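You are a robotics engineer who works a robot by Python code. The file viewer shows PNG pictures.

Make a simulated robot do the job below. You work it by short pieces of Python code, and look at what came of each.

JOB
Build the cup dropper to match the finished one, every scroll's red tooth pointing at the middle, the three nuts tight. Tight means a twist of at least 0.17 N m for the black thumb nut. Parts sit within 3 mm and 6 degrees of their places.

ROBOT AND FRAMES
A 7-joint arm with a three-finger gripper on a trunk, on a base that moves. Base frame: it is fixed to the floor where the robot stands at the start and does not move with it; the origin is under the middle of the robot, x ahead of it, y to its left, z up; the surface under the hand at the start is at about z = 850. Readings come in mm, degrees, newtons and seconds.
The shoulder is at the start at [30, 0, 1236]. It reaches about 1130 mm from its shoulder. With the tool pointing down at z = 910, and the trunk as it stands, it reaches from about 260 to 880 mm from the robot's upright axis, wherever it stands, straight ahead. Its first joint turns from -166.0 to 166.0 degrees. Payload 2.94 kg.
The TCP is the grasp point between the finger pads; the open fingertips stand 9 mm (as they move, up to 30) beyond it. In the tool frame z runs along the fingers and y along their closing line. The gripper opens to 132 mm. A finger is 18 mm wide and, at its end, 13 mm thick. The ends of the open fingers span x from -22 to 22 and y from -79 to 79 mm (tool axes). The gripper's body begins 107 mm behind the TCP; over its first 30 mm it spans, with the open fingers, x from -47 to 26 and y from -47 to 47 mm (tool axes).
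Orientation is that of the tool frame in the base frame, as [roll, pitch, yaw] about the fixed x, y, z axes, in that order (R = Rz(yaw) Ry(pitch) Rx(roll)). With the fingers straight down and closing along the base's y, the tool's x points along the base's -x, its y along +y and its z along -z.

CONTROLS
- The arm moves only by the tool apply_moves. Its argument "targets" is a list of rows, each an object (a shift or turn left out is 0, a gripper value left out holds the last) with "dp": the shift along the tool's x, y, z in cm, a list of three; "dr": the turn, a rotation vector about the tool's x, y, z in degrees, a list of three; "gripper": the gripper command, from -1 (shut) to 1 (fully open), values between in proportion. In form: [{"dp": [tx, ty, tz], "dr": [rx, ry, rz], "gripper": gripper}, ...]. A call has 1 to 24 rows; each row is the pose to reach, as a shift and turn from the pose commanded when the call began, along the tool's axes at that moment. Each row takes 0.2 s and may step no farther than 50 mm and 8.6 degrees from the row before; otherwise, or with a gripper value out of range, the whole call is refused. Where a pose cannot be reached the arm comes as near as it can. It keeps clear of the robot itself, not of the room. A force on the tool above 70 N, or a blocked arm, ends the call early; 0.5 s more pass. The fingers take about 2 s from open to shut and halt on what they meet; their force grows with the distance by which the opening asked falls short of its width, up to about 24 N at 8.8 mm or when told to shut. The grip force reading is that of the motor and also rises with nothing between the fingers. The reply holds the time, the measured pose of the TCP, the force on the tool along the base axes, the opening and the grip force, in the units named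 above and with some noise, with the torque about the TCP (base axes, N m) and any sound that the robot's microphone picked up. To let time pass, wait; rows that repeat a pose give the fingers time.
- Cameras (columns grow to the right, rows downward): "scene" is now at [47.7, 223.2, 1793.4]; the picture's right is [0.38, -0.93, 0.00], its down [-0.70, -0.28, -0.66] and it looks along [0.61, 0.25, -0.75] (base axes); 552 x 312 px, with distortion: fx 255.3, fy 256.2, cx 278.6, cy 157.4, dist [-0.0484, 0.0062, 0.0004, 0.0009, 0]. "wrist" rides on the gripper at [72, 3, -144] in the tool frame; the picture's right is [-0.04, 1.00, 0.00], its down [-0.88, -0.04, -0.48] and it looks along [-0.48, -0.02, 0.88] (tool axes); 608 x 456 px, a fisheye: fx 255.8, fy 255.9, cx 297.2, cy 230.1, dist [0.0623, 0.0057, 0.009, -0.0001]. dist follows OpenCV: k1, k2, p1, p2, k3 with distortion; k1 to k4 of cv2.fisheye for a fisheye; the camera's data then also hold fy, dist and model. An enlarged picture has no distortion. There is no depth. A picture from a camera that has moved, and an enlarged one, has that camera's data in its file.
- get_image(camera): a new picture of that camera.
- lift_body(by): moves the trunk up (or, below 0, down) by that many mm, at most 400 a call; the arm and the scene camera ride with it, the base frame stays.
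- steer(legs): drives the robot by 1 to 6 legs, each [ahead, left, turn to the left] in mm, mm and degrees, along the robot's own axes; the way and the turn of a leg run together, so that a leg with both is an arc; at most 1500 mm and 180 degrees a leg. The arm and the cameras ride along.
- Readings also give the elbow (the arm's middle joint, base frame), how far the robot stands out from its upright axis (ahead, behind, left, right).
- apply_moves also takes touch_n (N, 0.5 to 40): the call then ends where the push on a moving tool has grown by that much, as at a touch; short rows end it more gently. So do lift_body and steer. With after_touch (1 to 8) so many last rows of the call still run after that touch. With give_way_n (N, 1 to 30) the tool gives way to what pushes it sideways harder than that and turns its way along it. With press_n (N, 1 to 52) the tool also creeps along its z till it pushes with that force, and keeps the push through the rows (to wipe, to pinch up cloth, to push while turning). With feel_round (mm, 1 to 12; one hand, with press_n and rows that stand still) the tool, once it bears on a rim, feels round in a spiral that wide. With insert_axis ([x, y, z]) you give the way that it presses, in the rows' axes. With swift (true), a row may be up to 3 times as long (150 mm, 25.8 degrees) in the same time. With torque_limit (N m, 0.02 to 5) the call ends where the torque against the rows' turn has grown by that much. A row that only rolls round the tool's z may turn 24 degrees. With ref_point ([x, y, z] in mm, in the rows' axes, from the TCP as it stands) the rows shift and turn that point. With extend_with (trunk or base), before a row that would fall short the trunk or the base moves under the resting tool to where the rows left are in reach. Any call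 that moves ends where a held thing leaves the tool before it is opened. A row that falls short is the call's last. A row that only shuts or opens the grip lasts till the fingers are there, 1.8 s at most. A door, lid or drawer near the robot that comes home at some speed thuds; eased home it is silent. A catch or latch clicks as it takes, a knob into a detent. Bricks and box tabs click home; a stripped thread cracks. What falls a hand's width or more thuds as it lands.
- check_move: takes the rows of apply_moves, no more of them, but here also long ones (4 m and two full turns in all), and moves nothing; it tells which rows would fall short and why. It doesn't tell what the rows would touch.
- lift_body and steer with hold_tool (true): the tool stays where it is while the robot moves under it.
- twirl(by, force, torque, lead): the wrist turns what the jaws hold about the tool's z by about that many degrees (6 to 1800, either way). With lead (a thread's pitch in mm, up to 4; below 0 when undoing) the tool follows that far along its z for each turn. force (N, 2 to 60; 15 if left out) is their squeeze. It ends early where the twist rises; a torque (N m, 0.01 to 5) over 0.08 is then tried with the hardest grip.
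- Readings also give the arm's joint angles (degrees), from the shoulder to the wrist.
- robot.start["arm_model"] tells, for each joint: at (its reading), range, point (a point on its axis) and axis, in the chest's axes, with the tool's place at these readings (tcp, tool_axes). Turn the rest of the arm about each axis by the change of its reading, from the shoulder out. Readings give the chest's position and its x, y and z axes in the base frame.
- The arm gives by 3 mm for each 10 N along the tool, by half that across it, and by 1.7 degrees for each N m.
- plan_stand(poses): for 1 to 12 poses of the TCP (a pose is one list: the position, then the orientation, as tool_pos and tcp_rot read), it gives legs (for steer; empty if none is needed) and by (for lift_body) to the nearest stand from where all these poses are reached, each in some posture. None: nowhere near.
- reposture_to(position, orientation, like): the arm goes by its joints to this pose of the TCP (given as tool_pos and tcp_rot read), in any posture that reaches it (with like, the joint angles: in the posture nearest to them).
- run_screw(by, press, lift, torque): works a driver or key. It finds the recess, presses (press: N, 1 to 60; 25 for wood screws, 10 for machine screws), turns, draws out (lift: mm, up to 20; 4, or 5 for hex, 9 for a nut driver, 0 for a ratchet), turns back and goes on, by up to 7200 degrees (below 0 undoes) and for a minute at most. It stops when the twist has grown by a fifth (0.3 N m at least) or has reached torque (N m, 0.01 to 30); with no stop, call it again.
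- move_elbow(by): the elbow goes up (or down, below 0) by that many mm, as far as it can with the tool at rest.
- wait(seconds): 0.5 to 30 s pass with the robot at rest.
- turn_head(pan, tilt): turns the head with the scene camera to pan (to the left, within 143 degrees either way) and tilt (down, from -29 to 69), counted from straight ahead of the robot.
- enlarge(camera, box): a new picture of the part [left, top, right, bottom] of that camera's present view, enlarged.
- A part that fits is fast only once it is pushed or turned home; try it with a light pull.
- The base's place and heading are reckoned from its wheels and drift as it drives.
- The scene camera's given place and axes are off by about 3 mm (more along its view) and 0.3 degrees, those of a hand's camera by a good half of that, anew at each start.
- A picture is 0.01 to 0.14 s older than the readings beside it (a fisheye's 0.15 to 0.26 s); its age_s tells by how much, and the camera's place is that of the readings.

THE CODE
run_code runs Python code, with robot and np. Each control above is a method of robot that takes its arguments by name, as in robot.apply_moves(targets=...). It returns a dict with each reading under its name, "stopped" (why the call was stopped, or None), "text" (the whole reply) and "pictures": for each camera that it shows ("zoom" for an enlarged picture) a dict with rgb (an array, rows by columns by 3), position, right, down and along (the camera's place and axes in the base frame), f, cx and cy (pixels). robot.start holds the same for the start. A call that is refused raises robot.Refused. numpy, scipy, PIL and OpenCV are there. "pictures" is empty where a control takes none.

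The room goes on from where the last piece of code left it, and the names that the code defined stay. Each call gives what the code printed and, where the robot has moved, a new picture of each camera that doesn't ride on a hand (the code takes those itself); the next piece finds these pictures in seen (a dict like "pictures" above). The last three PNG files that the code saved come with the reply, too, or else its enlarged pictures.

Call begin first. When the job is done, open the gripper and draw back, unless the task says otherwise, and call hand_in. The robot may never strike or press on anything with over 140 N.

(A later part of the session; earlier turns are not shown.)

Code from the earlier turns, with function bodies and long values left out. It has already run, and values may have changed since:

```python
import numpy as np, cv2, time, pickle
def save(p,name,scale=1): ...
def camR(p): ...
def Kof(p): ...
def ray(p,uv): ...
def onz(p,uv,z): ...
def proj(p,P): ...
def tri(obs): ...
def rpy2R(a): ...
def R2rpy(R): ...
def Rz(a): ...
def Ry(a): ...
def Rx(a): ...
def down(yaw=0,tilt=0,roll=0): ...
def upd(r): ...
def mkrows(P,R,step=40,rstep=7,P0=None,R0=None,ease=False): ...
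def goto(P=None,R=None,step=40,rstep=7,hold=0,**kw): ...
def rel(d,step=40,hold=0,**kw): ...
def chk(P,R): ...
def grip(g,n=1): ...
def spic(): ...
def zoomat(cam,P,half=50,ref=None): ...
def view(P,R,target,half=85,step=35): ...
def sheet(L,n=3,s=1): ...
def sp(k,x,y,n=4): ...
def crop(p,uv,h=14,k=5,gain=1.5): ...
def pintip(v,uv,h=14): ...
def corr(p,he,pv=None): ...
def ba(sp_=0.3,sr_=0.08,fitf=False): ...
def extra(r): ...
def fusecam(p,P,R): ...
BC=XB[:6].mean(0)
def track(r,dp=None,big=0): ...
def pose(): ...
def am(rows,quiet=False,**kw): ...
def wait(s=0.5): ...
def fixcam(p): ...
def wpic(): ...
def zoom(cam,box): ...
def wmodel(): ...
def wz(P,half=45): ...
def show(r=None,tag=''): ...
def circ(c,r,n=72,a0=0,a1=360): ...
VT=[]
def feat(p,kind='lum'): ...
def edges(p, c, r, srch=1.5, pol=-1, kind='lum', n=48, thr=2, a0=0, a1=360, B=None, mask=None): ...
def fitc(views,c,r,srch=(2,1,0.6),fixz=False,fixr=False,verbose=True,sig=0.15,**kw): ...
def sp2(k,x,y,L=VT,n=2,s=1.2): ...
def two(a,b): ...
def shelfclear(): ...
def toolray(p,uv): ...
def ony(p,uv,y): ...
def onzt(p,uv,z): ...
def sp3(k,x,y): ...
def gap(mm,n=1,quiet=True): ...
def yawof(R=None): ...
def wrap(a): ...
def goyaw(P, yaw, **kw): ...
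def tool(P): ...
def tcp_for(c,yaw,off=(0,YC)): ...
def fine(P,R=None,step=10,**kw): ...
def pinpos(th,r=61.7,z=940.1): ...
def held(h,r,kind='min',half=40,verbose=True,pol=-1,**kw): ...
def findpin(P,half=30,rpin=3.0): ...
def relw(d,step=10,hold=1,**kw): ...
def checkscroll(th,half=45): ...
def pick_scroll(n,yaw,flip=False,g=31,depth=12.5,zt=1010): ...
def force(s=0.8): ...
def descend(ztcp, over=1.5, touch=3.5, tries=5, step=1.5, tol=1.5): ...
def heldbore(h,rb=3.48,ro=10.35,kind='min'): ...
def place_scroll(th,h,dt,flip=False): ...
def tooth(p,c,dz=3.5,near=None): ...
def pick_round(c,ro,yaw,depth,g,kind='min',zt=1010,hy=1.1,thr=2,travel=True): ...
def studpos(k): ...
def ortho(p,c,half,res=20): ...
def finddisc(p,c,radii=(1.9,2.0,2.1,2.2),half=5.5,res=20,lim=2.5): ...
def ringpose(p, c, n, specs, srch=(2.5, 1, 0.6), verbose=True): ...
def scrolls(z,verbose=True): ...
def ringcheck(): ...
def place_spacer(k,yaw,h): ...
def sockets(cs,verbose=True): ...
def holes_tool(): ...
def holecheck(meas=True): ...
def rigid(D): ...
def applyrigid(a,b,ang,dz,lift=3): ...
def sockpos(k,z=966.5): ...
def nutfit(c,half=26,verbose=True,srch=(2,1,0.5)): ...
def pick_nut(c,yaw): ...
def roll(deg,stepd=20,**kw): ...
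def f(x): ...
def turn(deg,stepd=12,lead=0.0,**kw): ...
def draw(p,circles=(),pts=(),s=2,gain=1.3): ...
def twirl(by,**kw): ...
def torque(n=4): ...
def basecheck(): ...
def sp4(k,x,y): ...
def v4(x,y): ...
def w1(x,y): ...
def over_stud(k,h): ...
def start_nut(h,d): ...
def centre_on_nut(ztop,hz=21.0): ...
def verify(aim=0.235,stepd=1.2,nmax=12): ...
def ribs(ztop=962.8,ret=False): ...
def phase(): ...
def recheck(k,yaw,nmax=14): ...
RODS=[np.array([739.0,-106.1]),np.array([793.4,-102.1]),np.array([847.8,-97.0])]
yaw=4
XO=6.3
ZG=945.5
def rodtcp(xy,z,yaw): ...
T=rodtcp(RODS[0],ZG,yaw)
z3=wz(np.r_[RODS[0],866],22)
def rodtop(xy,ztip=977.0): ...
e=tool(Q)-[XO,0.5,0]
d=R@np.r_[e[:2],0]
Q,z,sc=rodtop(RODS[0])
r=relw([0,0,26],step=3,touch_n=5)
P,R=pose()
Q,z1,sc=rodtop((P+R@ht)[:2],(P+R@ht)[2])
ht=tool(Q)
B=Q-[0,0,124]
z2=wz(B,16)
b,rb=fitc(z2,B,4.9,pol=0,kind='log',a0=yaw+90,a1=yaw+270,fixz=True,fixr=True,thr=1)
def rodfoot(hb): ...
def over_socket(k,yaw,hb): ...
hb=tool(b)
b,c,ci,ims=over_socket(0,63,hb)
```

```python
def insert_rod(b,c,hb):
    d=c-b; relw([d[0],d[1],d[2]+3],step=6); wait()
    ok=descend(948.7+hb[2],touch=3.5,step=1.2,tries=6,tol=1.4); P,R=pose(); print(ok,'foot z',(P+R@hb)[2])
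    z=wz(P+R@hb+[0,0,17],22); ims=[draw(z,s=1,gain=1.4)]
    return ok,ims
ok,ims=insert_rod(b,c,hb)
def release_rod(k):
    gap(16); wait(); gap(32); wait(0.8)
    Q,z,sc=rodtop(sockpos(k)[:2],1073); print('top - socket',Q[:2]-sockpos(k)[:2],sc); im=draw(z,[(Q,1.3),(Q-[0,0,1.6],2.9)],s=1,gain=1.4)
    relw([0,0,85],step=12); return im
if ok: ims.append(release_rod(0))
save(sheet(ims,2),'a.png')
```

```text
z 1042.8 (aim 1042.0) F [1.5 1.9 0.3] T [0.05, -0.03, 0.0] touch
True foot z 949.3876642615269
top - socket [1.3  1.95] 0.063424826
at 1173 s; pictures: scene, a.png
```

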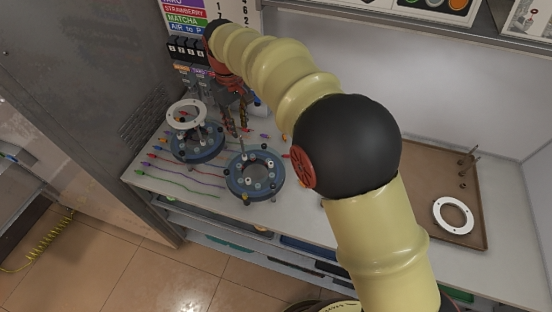

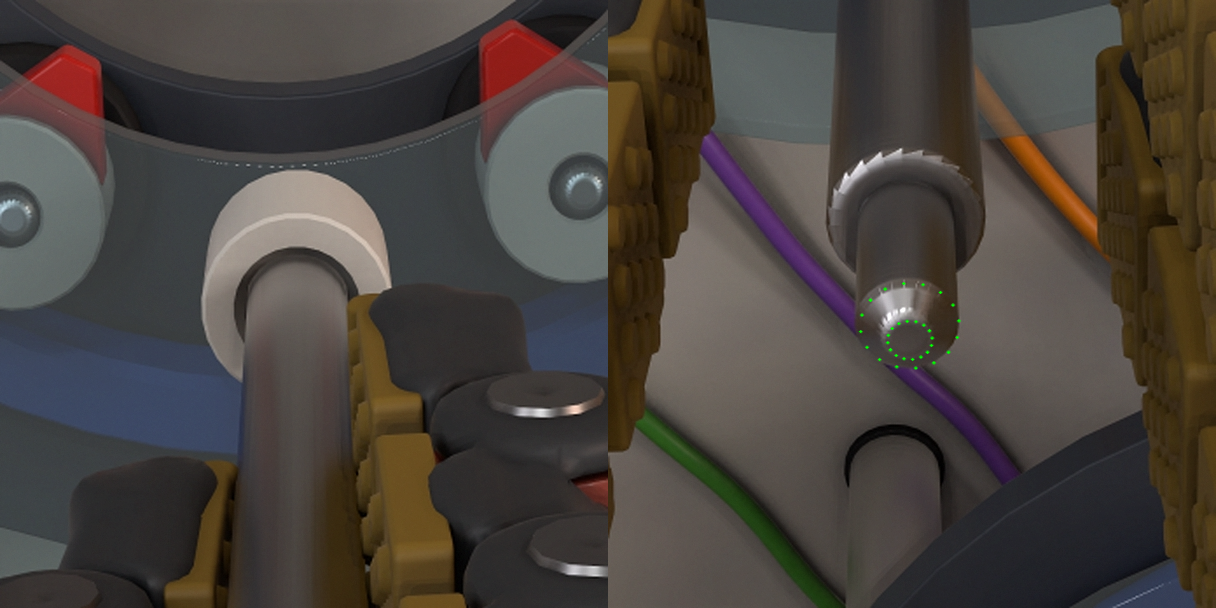

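```python
def pick_rod(i):
    yaw=4; P,R=pose(); goyaw([540,400,max(P[2],1120)],yaw); gap(32); goto([600,100,1020],down(yaw)); goto([660,RODS[i][1],975],down(yaw))
    T=rodtcp(RODS[i],ZG,yaw)
    goto(T-Rz(yaw)[:,0]*55,down(yaw),step=20); r=fine(T,down(yaw),step=6,touch_n=3.5); wait(); print(shelfclear()); assert not r['stopped']
    for it in range(2):
        Q,z,sc=rodtop(RODS[i]); e=tool(Q)-[XO,0.5,0]; print('top in tool',tool(Q),sc)
        if abs(e[0])<0.8 and abs(e[1])<0.6: break
        P,R=pose(); d=R@np.r_[e[:2],0]; am(mkrows(P+d+[0,0,3],R,10,7,P,R)+mkrows(P+d,R,10,7,P,R)*2,quiet=True); wait()
    gap(0); r=wait(); show(); assert 8.5<r['finger_gap']<11
    Q,z,sc=rodtop(RODS[i]); ht=tool(Q)
    r=relw([0,0,26],step=3,touch_n=5); wait(); assert not r['stopped']
    b,z2=rodfoot(np.r_[ht[0]+0.6,ht[1],ht[2]+124]); hb=tool(b); print('top',ht,'foot',hb)
    return hb,[draw(z,[(Q,1.3)],s=1,gain=1.5),draw(z2,[(b,4.9)],s=1,gain=1.6)]
hb,ims=pick_rod(1)
b,c,ci,ims2=over_socket(1,3,hb); save(sheet(ims+ims2,4,0.62),'a.png')
assert np.linalg.norm(c-sockpos(1))<2 and np.linalg.norm(tool(b)-hb)<0.8
ok,ims=insert_rod(b,c,hb)
if ok: ims.append(release_rod(1))
save(sheet(ims,2,0.8),'b.png')
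```

```text
66
top in tool [  5.29  -0.32 -31.32] -0.10008192
top in tool [  5.58   0.76 -30.93] -0.11151695
 est [ 799.82 -103.07  946.07] read [799.8, -102.4, 946.2] [180.0, 0.0, -176.0] F [-0.3, -0.6, -0.4] T [0.02, -0.01, 0.0] gap 10.3 gf 23.4 stop None
  circle [ 793.16 -102.53  878.78] r 4.90 n 48 inl 48 med 0.03
top [  5.71   0.32 -30.93] foot [ 6.22  0.74 93.18]
  circle [428.97 626.89 978.29] r 4.90 n 46 inl 44 med 0.04
foot in tool [ 6.18  0.62 93.37] was [ 6.22  0.74 93.18]
  circle [418.27 625.72 966.5 ] r 9.37 n 48 inl 44 med 0.08
  circle [418.55 625.83 965.2 ] r 5.28 n 48 inl 48 med 0.02
socket [ 0.66 -0.63  0.  ] [ 0.94 -0.52 -1.3 ]
  z 1043.0 (aim 1041.9) F [ 0.   1.2 -0.1] T [0.02, 0.02, 0.0] touch
True foot z 949.8389339946095
top - socket [0.85 0.45] 0.16259336
at 1215 s; pictures: scene, a.png, b.png
```

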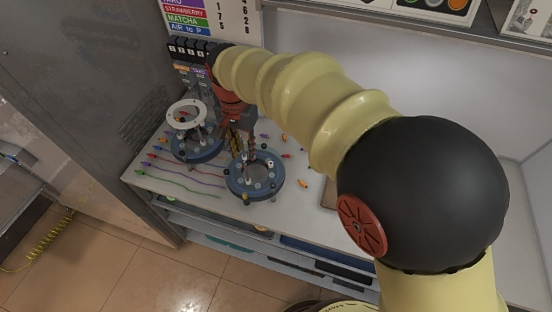

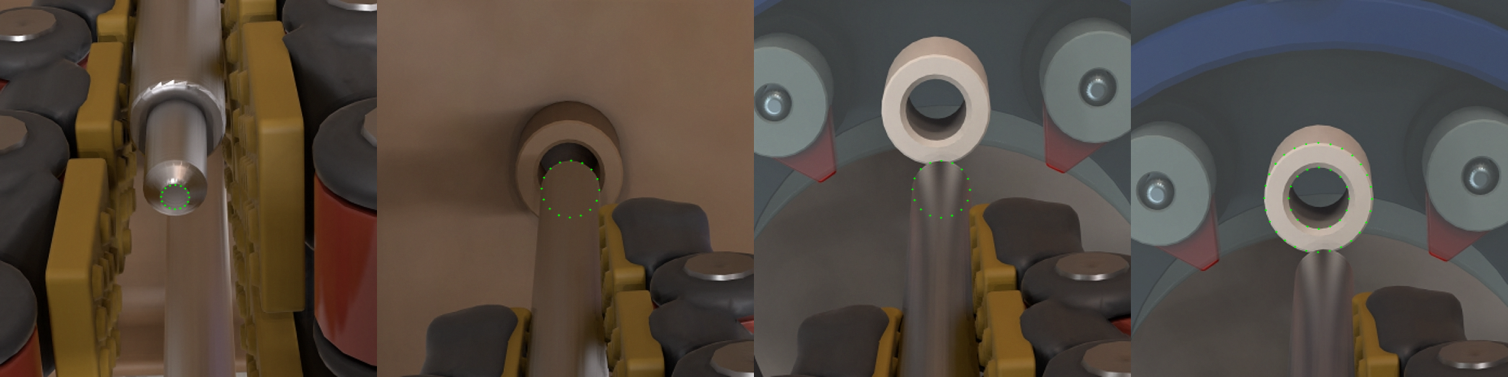

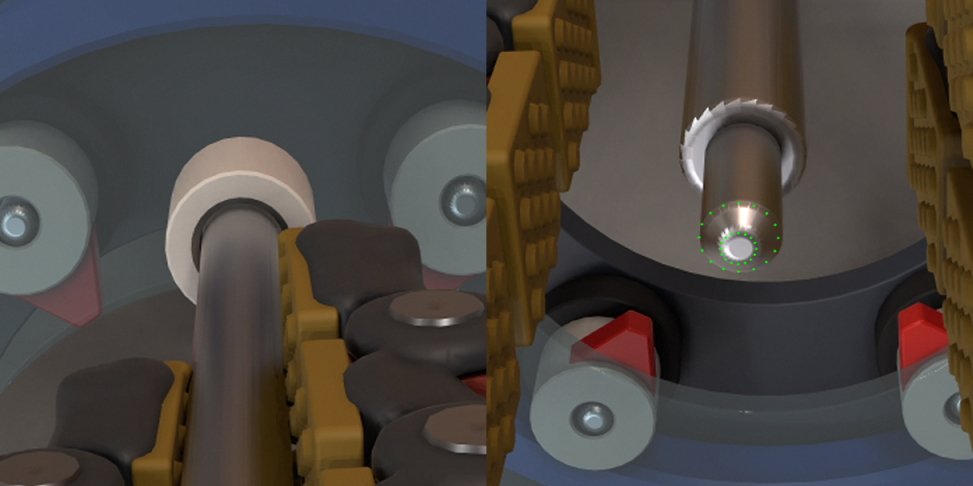

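```python
hb,ims=pick_rod(2)
b,c,ci,ims2=over_socket(2,-57,hb); save(sheet(ims+ims2,4,0.62),'a.png')
assert np.linalg.norm(c-sockpos(2))<2 and np.linalg.norm(tool(b)-hb)<0.8
ok,ims=insert_rod(b,c,hb)
if ok: ims.append(release_rod(2))
save(sheet(ims,2,0.8),'b.png')
```

```text
78
top in tool [  6.29   3.95 -29.77] -0.026888415
top in tool [  4.75  -1.87 -30.49] -0.07352689
 est [855.4  -97.11 945.23] read [855.4, -97.2, 944.4] [-179.8, 0.2, -175.9] F [-0.1, -2.0, 0.8] T [-0.22, 0.01, 0.02] gap 9.8 gf 23.9 stop None
  circle [848.92 -97.05 879.13] r 4.90 n 48 inl 48 med 0.02
top [  5.48   1.28 -31.62] foot [ 6.57 -0.06 92.5 ]
  circle [513.31 571.19 979.82] r 4.90 n 47 inl 47 med 0.02
foot in tool [ 6.61  0.19 92.6 ] was [ 6.57 -0.06 92.5 ]
  circle [505.56 581.39 966.5 ] r 9.32 n 48 inl 43 med 0.09
  circle [505.69 581.46 965.2 ] r 5.28 n 48 inl 48 med 0.01
socket [-0.29 -0.3   0.  ] [-0.16 -0.22 -1.3 ]
  z 1042.8 (aim 1041.2) F [-2.   0.5 -0.9] T [0.03, 0.05, 0.0] touch
  z 1042.8 (aim 1041.2) F [-2.1 -2.5  0.6] T [-0.02, -0.01, 0.04] touch
  z 1042.8 (aim 1041.2) F [ 1.6  1.8 -0.5] T [0.07, -0.04, -0.04] touch
  z 1042.8 (aim 1041.2) F [-2.2  0.5  0.8] T [0.07, 0.04, -0.01] touch
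  z 1042.8 (aim 1041.2) F [ 1.2 -1.6 -0.2] T [-0.02, -0.05, 0.0] touch
  z 1042.8 (aim 1041.2) F [ 0.6  2.5 -0.1] T [0.07, -0.07, -0.01] touch
False foot z 950.3056830210786
at 1267 s; pictures: scene, a.png, b.png
```

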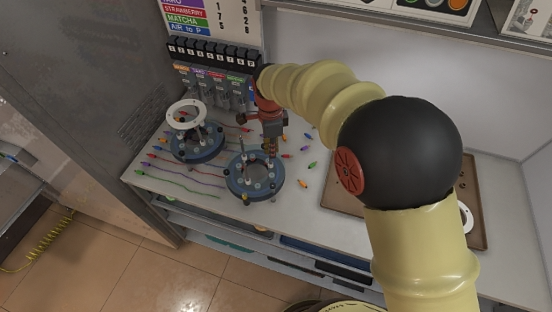

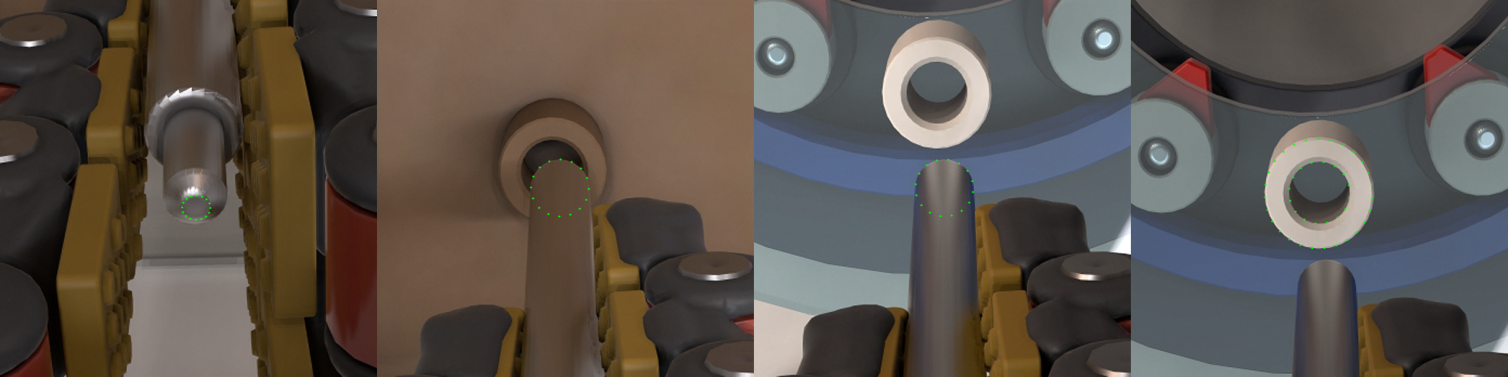

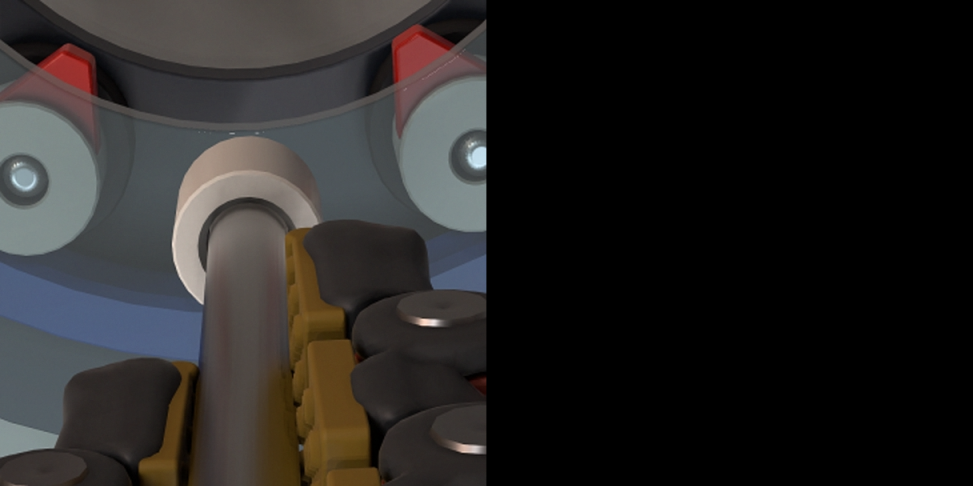

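```python
im=release_rod(2)
gap(132)
TV=[]
for yaw,off in [(0,20),(120,20),(-110,20),(60,72)]:
    Pq=np.r_[BC[:2]+Rz(yaw)[:2,0]*off,1135]
    goyaw(Pq+[0,0,5],yaw); fine(Pq,down(yaw)); wait()
    TV.append([wz(sockpos(k,1072),14) for k in range(3)])
L=[]
for k in range(3):
    for v in TV: L.append(draw(v[k],[(sockpos(k,1074),1.3),(sockpos(k,1061.3),4.9)],s=1,gain=1.5))
save(sheet(L,4,0.6),'a.png')
```

```text
top - socket [ 0.05 -1.05] 0.15072066
at 1300 s; pictures: scene, a.png
```

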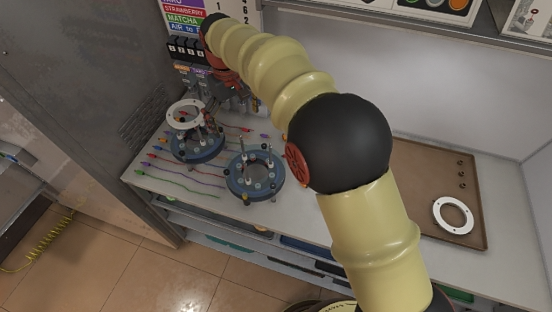

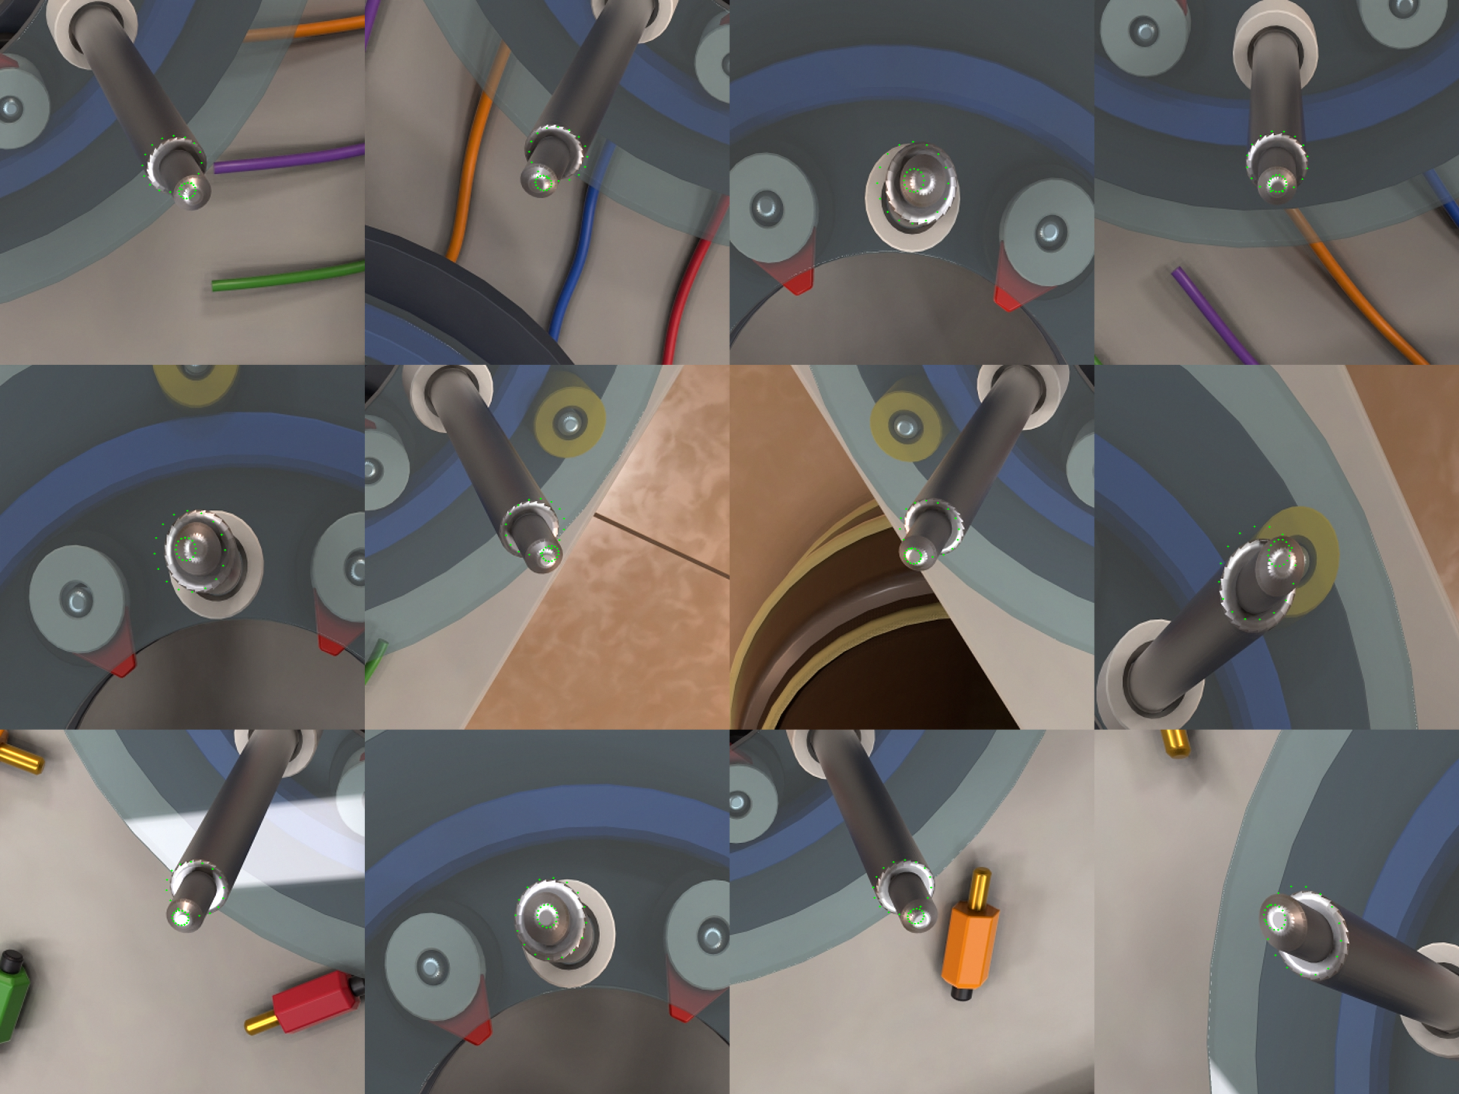

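```python
TIPS=[]
for k in range(3):
    obs=[]
    for v in TV:
        Q,r,sc=finddisc(v[k],sockpos(k,1074),radii=(1.1,1.2,1.3,1.4),half=4.5,lim=2.5); obs.append((v[k],proj(v[k],Q)))
    X,res=tri(obs); TIPS.append(X); print(X,X-sockpos(k,1074),res)
WC=np.array([595.1,-65.5,872.5]); phi=123.8; yaw=33.8; G=WC+Rz(phi)[:,0]*58
goyaw([540,400,1140],yaw); gap(38); goto([570,100,1000],down(yaw))
fine(tcp_for(G,yaw)+[0,0,55],down(yaw),step=25); wait()
z=zoom('wrist',[130,90,350,310]); WV=[z,VT[2],VT[3]]
co,ro=fitc(WV,WC,70,srch=(4,2,1,0.6),kind='min',n=90); ci,ri=fitc(WV,co,46,srch=(4,2,1,0.6),kind='min',pol=1,n=90)
save(draw(z,[(co,ro),(ci,ri),(ci-[0,0,10],ri)],s=2,gain=1.1),'a.png')
```

```text
[ 500.99  680.47 1075.9 ] [0.57 0.04 1.9 ] [0.86 0.34 1.08 0.47]
[ 417.88  626.31 1075.8 ] [ 0.27 -0.05  1.8 ] [1.24 0.74 0.56 2.33]
[ 505.96  582.06 1075.66] [0.11 0.38 1.66] [0.43 0.27 0.83 0.64]
  circle [595.17 -65.55 871.39] r 68.19 n 230 inl 195 med 0.07
  circle [595.18 -65.52 871.46] r 46.52 n 227 inl 196 med 0.08
at 1309 s; pictures: scene, a.png
```

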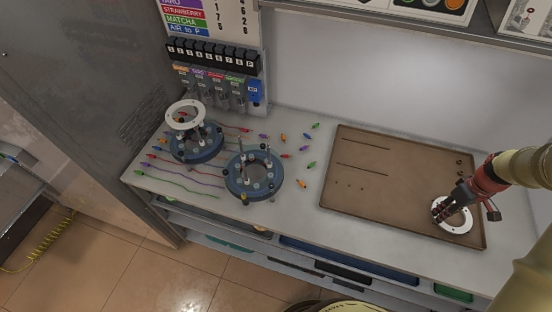

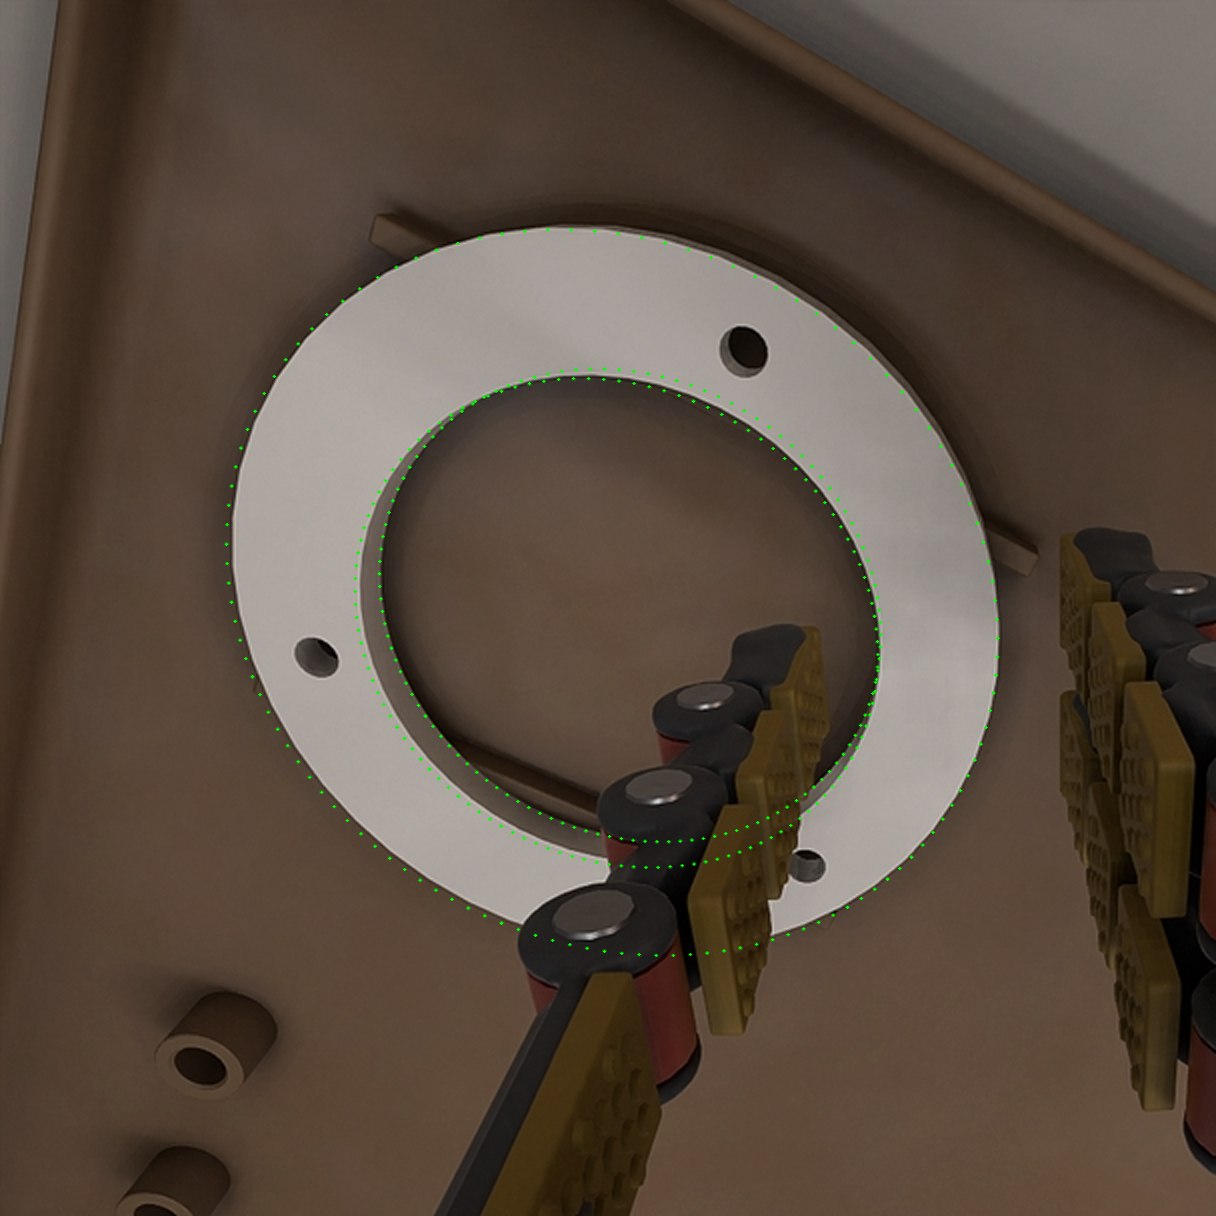

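```python
for v,nm in ((z,'now'),(VT[3],'vt3'),(VT[2],'vt2')):
    for zz in (868,870,872):
        H=[]
        for a in (183.8,63.8,-56.2):
            c0=np.r_[WC[:2]+Rz(a)[:2,0]*56.8,zz]
            c_,r_=fitc(v,c0,3.87,srch=(2.5,1.2,0.6),kind='min',pol=1,fixz=True,fixr=True,verbose=False); H.append(c_)
        H=np.array(H); cc=H.mean(0); co,ro=fitc(v,cc,68.5,srch=(2,1,0.6),kind='min',n=90,fixz=True,verbose=False); ci,ri=fitc(v,cc,46.7,srch=(2,1,0.6),kind='min',pol=1,n=90,fixz=True,verbose=False)
        print(nm,zz,cc,np.linalg.norm(H-cc,axis=1),'ro %.2f ri %.2f'%(ro,ri),co[:2])
```

```text
now 868 [595.77 -65.5  868.  ] [56.97 56.99 57.02] ro 68.83 ri 46.99 [595.76 -65.55]
now 870 [594.81 -65.41 870.  ] [56.41 56.41 56.44] ro 68.14 ri 46.53 [594.79 -65.44]
now 872 [593.85 -65.32 872.  ] [55.85 55.83 55.86] ro 67.46 ri 46.06 [593.83 -65.34]
vt3 868 [596.07 -65.49 868.  ] [57.17 57.11 57.15] ro 68.99 ri 47.08 [596.06 -65.52]
vt3 870 [595.6 -65.5 870. ] [56.78 56.72 56.76] ro 68.52 ri 46.76 [595.59 -65.53]
vt3 872 [595.14 -65.51 872.  ] [56.39 56.33 56.37] ro 68.05 ri 46.44 [595.13 -65.53]
vt2 868 [596.02 -66.65 868.  ] [57.1  57.09 57.11] ro 68.97 ri 47.07 [596.   -66.62]
vt2 870 [595.49 -66.03 870.  ] [56.71 56.71 56.72] ro 68.51 ri 46.75 [595.47 -66.  ]
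vt2 872 [594.96 -65.41 872.  ] [56.32 56.32 56.34] ro 68.04 ri 46.43 [594.94 -65.38]
at 1309 s; pictures: none, as the robot has not moved
```

```python
WC=np.array([595.8,-65.5,868.]); G=WC+Rz(phi)[:,0]*57.6
gap(33)
r=fine(tcp_for(G,yaw)+[0,0,32],down(yaw),step=8,touch_n=4)
r=relw([0,0,890.5-pose()[0][2]],step=1.5,hold=1,touch_n=3); show(r)
if r['stopped']: relw([0,0,1.2])
gap(0); wait(); show()
WS=[(68.9,0,-1,'min'),(47.05,0,1,'min')]
z0=zoom('wrist',[110,80,350,320]); c0,n0=ringpose(z0,WC,[0,0,1],WS); hw=tool(c0); print(hw)
relw([0,0,35],step=6); wait(1); show()
P,R=pose(); z1=zoom('wrist',[110,80,350,320]); c1,n1=ringpose(z1,P+R@hw,[0,0,1],WS); hw=tool(c1); print(hw)
HW=[];ims=[]
for a in (183.8,-56.2,63.8):
    c_=c1+Rz(a)[:,0]*57.1; zz=wz(c_,16); c2_,r_=fitc(zz,c_,3.9,srch=(2.5,1.2,0.6),kind='min',pol=1,fixz=True); HW.append(tool(c2_) if c2_ is not None else None); ims.append(draw(zz,[(c2_ if c2_ is not None else c_,3.9)],s=1,gain=1.1))
print(HW); save(sheet([draw(z1,[(c1,68.9),(c1,47.05)],s=1,gain=1.1)]+ims,2,1),'a.png')
```

```text
est [564.45 -18.82 890.53] read [564.3, -19.6, 890.6] [-179.8, -0.1, -146.6] F [1.1, 0.7, 0.3] T [0.02, 0.04, 0.02] gap 32.6 gf 0.1 stop None
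 est [564.56 -18.94 890.62] read [564.8, -19.2, 890.8] [-179.6, 0.4, -146.5] F [-0.1, 0.1, 0.7] T [-0.02, 0.0, 0.0] gap 22.1 gf 23.9 stop None
  ring c [596.1  -66.47 867.08] tilt deg [-0.18 -0.02] n 263 inl 253 med 0.03
[  0.23 -57.09  24.26]
 est [563.89 -18.2  926.53] read [563.4, -17.8, 926.9] [-179.8, 0.3, -146.5] F [0.2, -1.0, -0.5] T [0.01, 0.03, 0.0] gap 22.1 gf 24.4 stop None
  ring c [595.57 -65.88 902.44] tilt deg [-0.05 -0.14] n 263 inl 249 med 0.03
[  0.2  -57.1   24.26]
  circle [537.62 -69.35 902.44] r 2.96 n 48 inl 32 med 0.16
  circle [ 627.45 -113.04  902.44] r 3.93 n 48 inl 48 med 0.02
  circle [621.6  -15.8  902.44] r 4.58 n 14 inl 11 med 0.13
[array([ 50.44, -28.01,  23.89]), array([  -0.36, -114.02,   24.46]), array([-49.15, -29.71,  24.42])]
at 1317 s; pictures: scene, a.png
```

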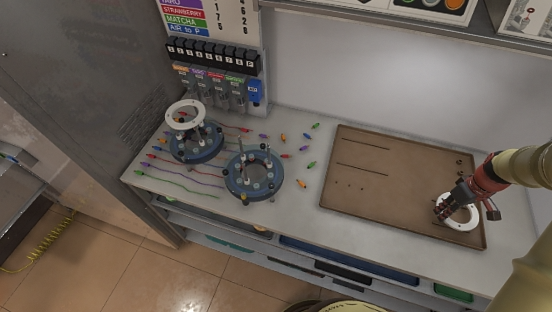

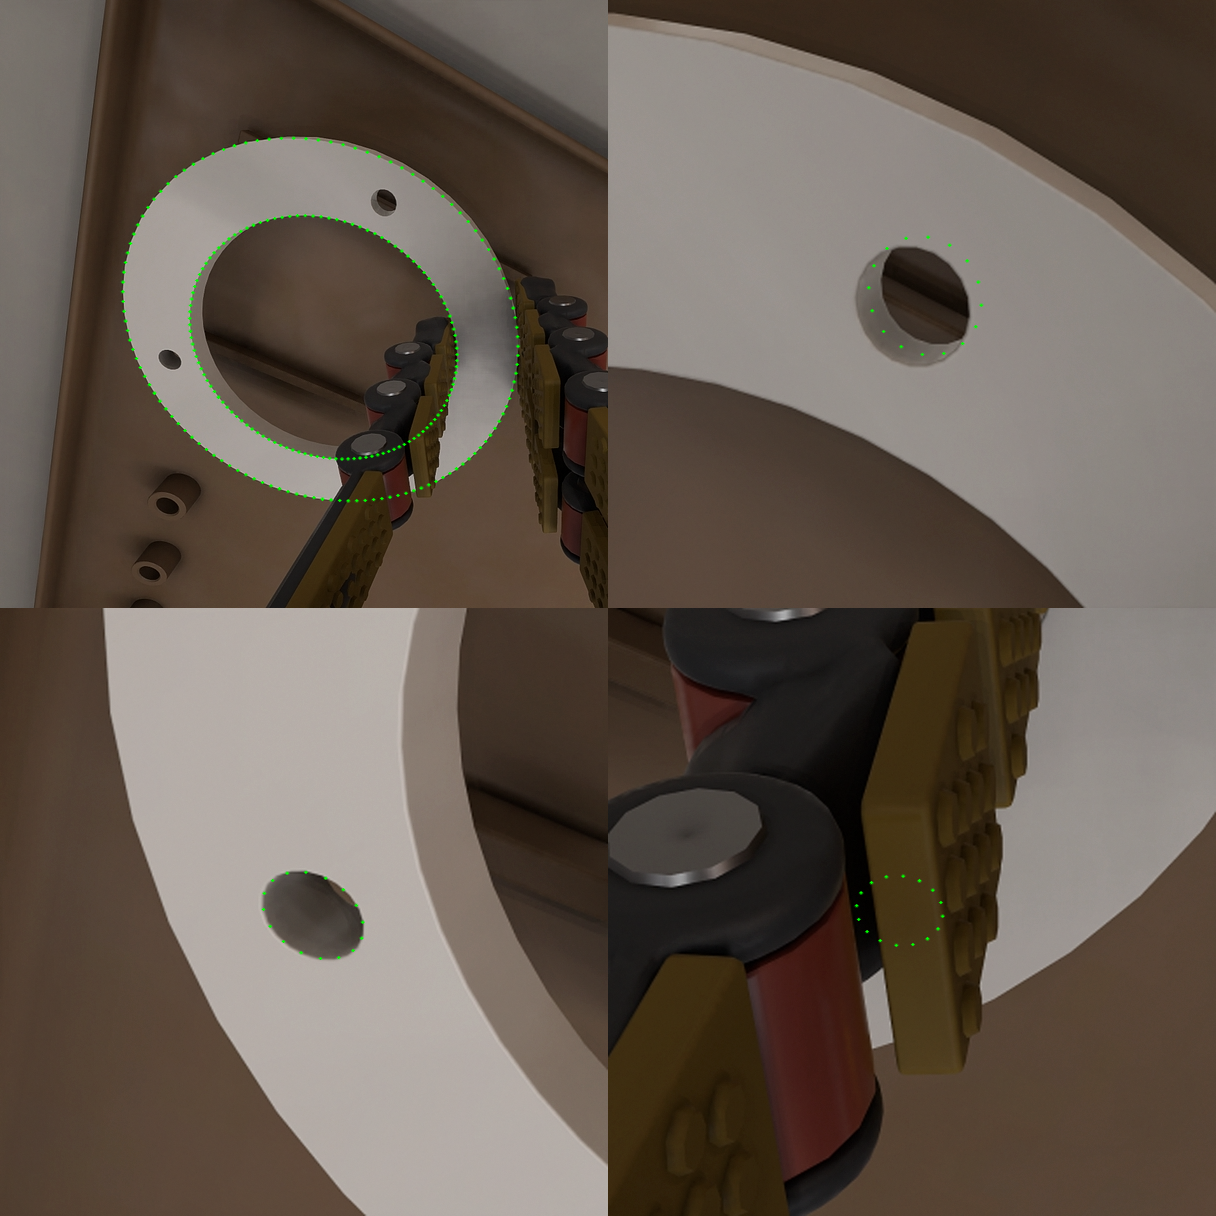

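```python
zz=wz(c1+Rz(183.8)[:,0]*57.1,16); near=tool(onz(zz,(306,306),c1[2])); print(near,np.linalg.norm((near-hw)[:2]),np.degrees(np.arctan2(*(near-hw)[1::-1])))
a_far=np.degrees(np.arctan2(*(HW[1]-hw)[1::-1])); a_near=np.degrees(np.arctan2(*(near-hw)[1::-1]))-120; a0=(a_far+a_near)/2; print(a_far,a_near)
HT=[np.r_[hw[:2]+Rz(a0+120*i)[:2,0]*57.1,hw[2]] for i in range(3)]; print(HT)
goto([560,100,1050],step=25); goto([500,400,1150],step=25)
TC=np.mean(TIPS,0); print(TC,[np.degrees(np.arctan2(*(t-TC)[1::-1])) for t in TIPS])
yaw=33.3
T=np.r_[TC[:2],0]-down(yaw)@[hw[0],hw[1],0]
goto(T+[0,0,1150],down(yaw),step=25); fine(T+[0,0,1140],down(yaw)); wait(); show()
z=zoom('wrist',[110,70,350,310]); P,R=pose()
save(draw(z,[(P+R@x,3.9) for x in HT],[t for t in TIPS],s=2,gain=1.1),'a.png')
```

```text
[ 49.81 -28.85  23.9 ] 57.096081813822565 29.663205674199137
-90.55686894570144 -90.33679432580087
[array([  -0.25, -114.2 ,   24.26]), array([ 49.87, -28.94,  24.26]), array([-49.03, -28.17,  24.26])]
[ 474.94  629.61 1075.79] [np.float64(62.881684880003945), np.float64(-176.68422290815312), np.float64(-56.883266107125195)]
 est [ 443.48  676.88 1140.15] read [443.3, 676.5, 1140.2] [180.0, -0.5, -147.0] F [0.2, 0.4, -0.7] T [0.03, 0.05, 0.02] gap 22.1 gf 24.0 stop None
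at 1328 s; pictures: scene, a.png
```

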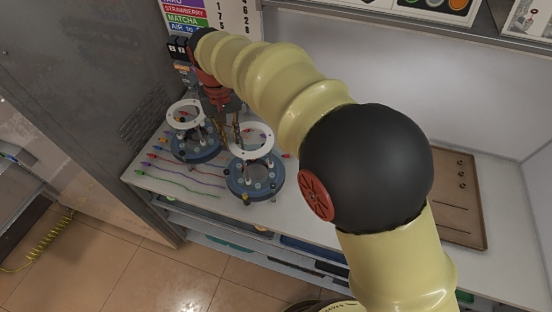

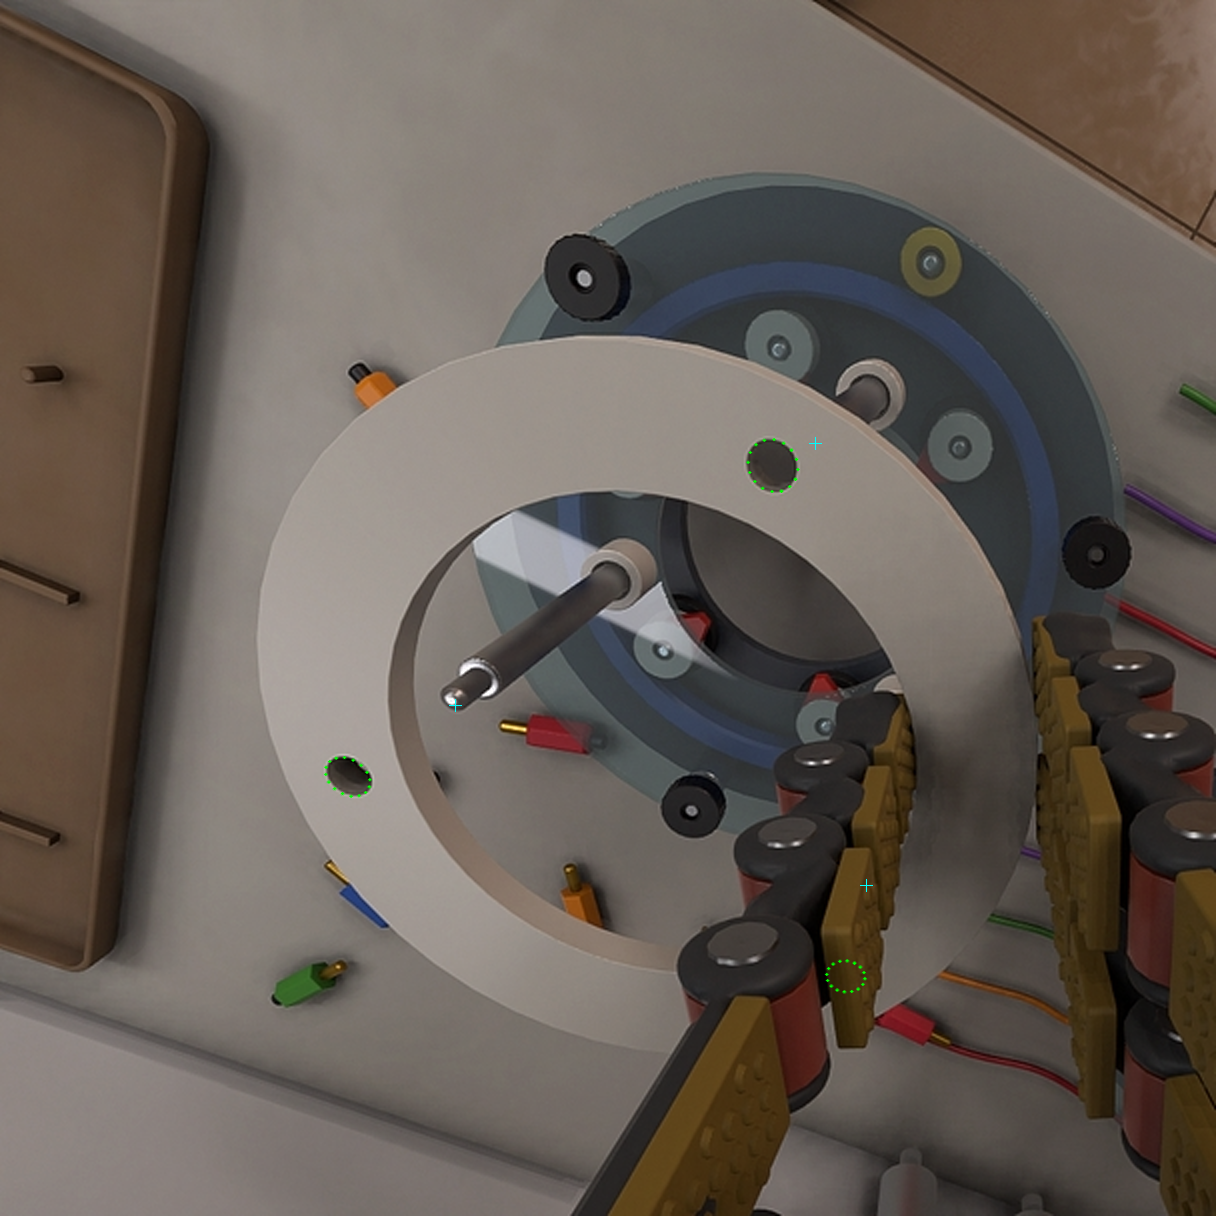

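```python
fine(T+down(yaw)@[18,18,0]+[0,0,1122],down(yaw),step=8); wait(); show()
def tipsview():
    out=[];ims=[]
    for k in (1,2):
        t=np.r_[TIPS[k][:2],1075.0]; z=wz(t,14); Q,r,sc=finddisc(z,t,radii=(1.1,1.2,1.3,1.4),half=5,lim=3); out.append(Q); print(k,Q,Q-t,sc); ims.append(draw(z,[(Q,1.3),(Q-[0,0,1.6],2.9),(Q-[0,0,12.7],4.9)],s=1,gain=1.3))
    print('spacing',np.linalg.norm(out[0]-out[1])); return out,ims
Qs,ims=tipsview(); P,R=pose()
z1=zoom('wrist',[110,80,350,320]); c1,n1=ringpose(z1,P+R@hw,[0,0,1],WS); print(tool(c1))
save(sheet(ims,2),'a.png')
```

```text
est [ 418.61  683.23 1121.85] read [418.4, 683.6, 1121.6] [-179.9, 0.4, -146.4] F [-0.6, 0.8, -0.9] T [0.05, 0.05, 0.02] gap 22.1 gf 24.1 stop None
1 [ 417.63  626.36 1075.  ] [-0.25  0.05  0.  ] 0.1562118
2 [ 505.16  580.01 1075.  ] [-0.8  -2.05  0.  ] -0.061471432
spacing 99.04742952882964
  ring c [ 450.19  635.66 1097.92] tilt deg [-0.01 -0.31] n 245 inl 229 med 0.06
[  0.3  -57.16  24.32]
at 1330 s; pictures: scene, a.png
```

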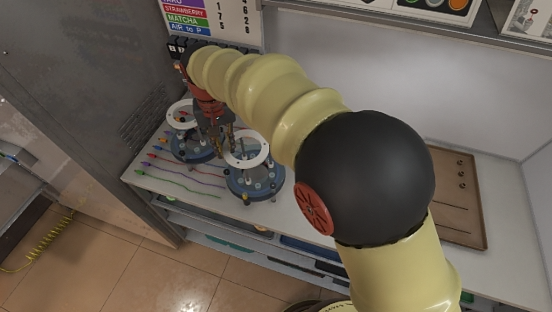

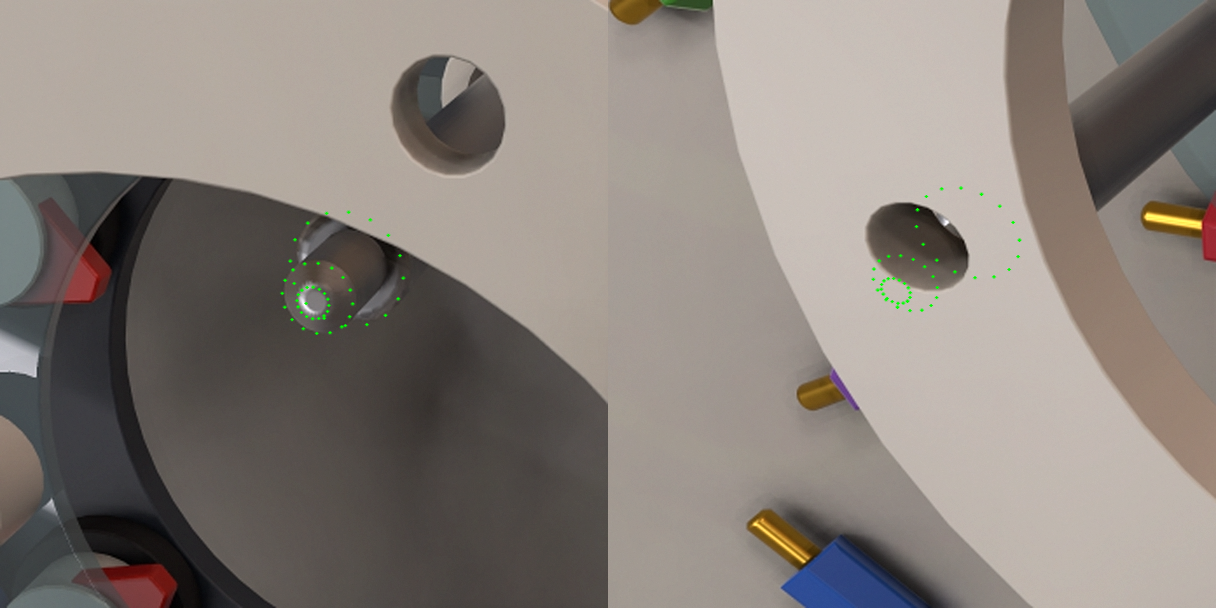

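```python
print('far tip from earlier view',onz(z,np.array([450.5,699])/2,1075.0),TIPS[2])
off=Qs[0][:2]-TIPS[1][:2]
P,R=pose(); D=[]
for x in HT:
    H=P+R@x; t=min(TIPS,key=lambda t:np.linalg.norm(t[:2]-H[:2]-(TC[:2]-c1[:2]))); D.append((H,np.r_[t[:2]+off,1075])); print(H,t)
a,b,ang=rigid(D); print(b-a,ang)
P2=np.r_[b,1075+33.4+3]+Rz(ang)@np.r_[P[:2]-a,0]; R2=down(yawof()+ang)
am(mkrows(P2+[0,0,8],R2,6,7,P,R)+[mkrows(P2+[0,0,4],R2,99,7,P,R)[0]]+mkrows(P2,R2,99,7,P,R)*2,quiet=True); wait(); show()
def holeviews():
    P,R=pose(); ims=[]
    for x in HT[:2]:
        z=wz(P+R@x,12); H=z['P']+z['R']@x; ims.append(draw(z,[(H,3.9),(H-[0,0,9],3.9)],[np.r_[H[:2],1075]],s=1,gain=1.3))
    return ims
save(sheet(holeviews(),2),'a.png')
zs=zoom('scene',[215,115,295,185]); save(zs,'b.png',2)
```

```text
far tip from earlier view [ 505.57  580.82 1075.  ] [ 505.96  582.06 1075.66]
[ 482.21  588.45 1098.09] [ 505.96  582.06 1075.66]
[ 393.29  631.73 1097.59] [ 417.88  626.31 1075.8 ]
[ 475.23  687.1  1098.28] [ 500.99  680.47 1075.9 ]
[24.45 -6.1 ] -0.9417522823872738
 est [ 444.3   678.43 1111.44] read [444.7, 679.0, 1111.6] [179.9, 0.0, -147.4] F [-0.3, 0.0, -0.8] T [0.04, 0.05, -0.02] gap 22.1 gf 23.6 stop None
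at 1332 s; pictures: scene, a.png, b.png
```

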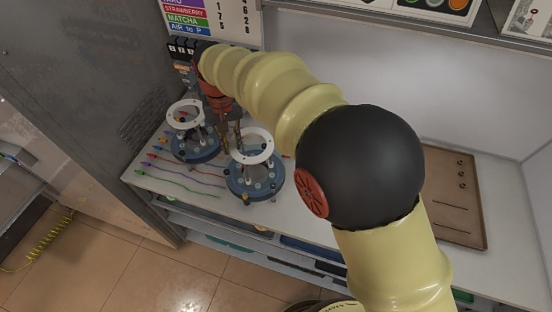

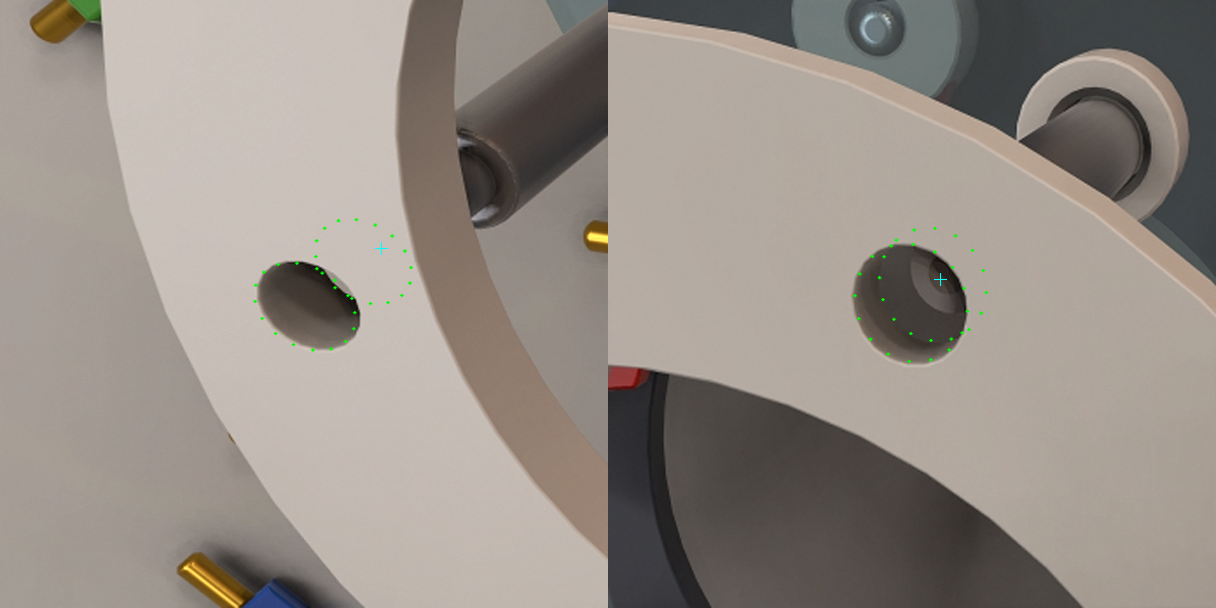

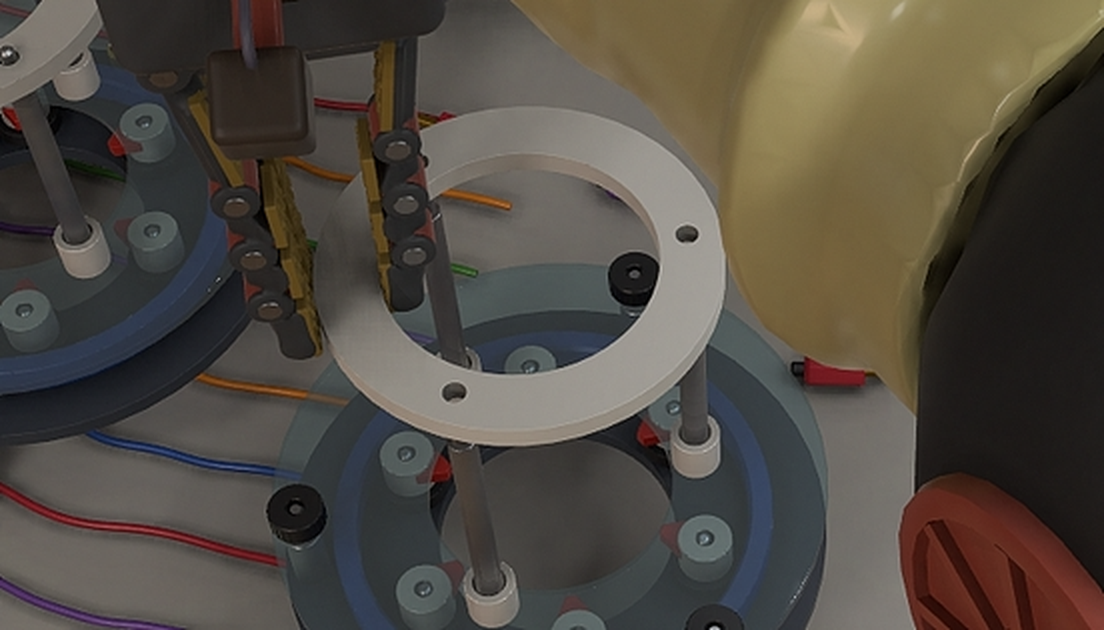

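```python
r=relw([0,0,-10],step=0.7,hold=1,touch_n=2.5); F=force(); show(r); print(F)
P,R=pose(); z1=zoom('wrist',[110,80,350,320]); c1,n1=ringpose(z1,P+R@hw,[0,0,1],WS); print(tool(c1))
save(sheet(holeviews(),2),'a.png')
```

```text
est [ 444.44  678.04 1101.5 ] read [444.6, 677.2, 1101.7] [179.9, 0.0, -147.4] F [-0.3, 0.3, -1.6] T [0.03, 0.04, 0.01] gap 22.1 gf 24.0 stop None
[ 0.3 -0.8 -1.5]
  ring c [ 474.93  629.71 1077.1 ] tilt deg [ 0.47 -0.33] n 248 inl 232 med 0.05
[  0.29 -57.14  24.39]
at 1336 s; pictures: scene, a.png
```

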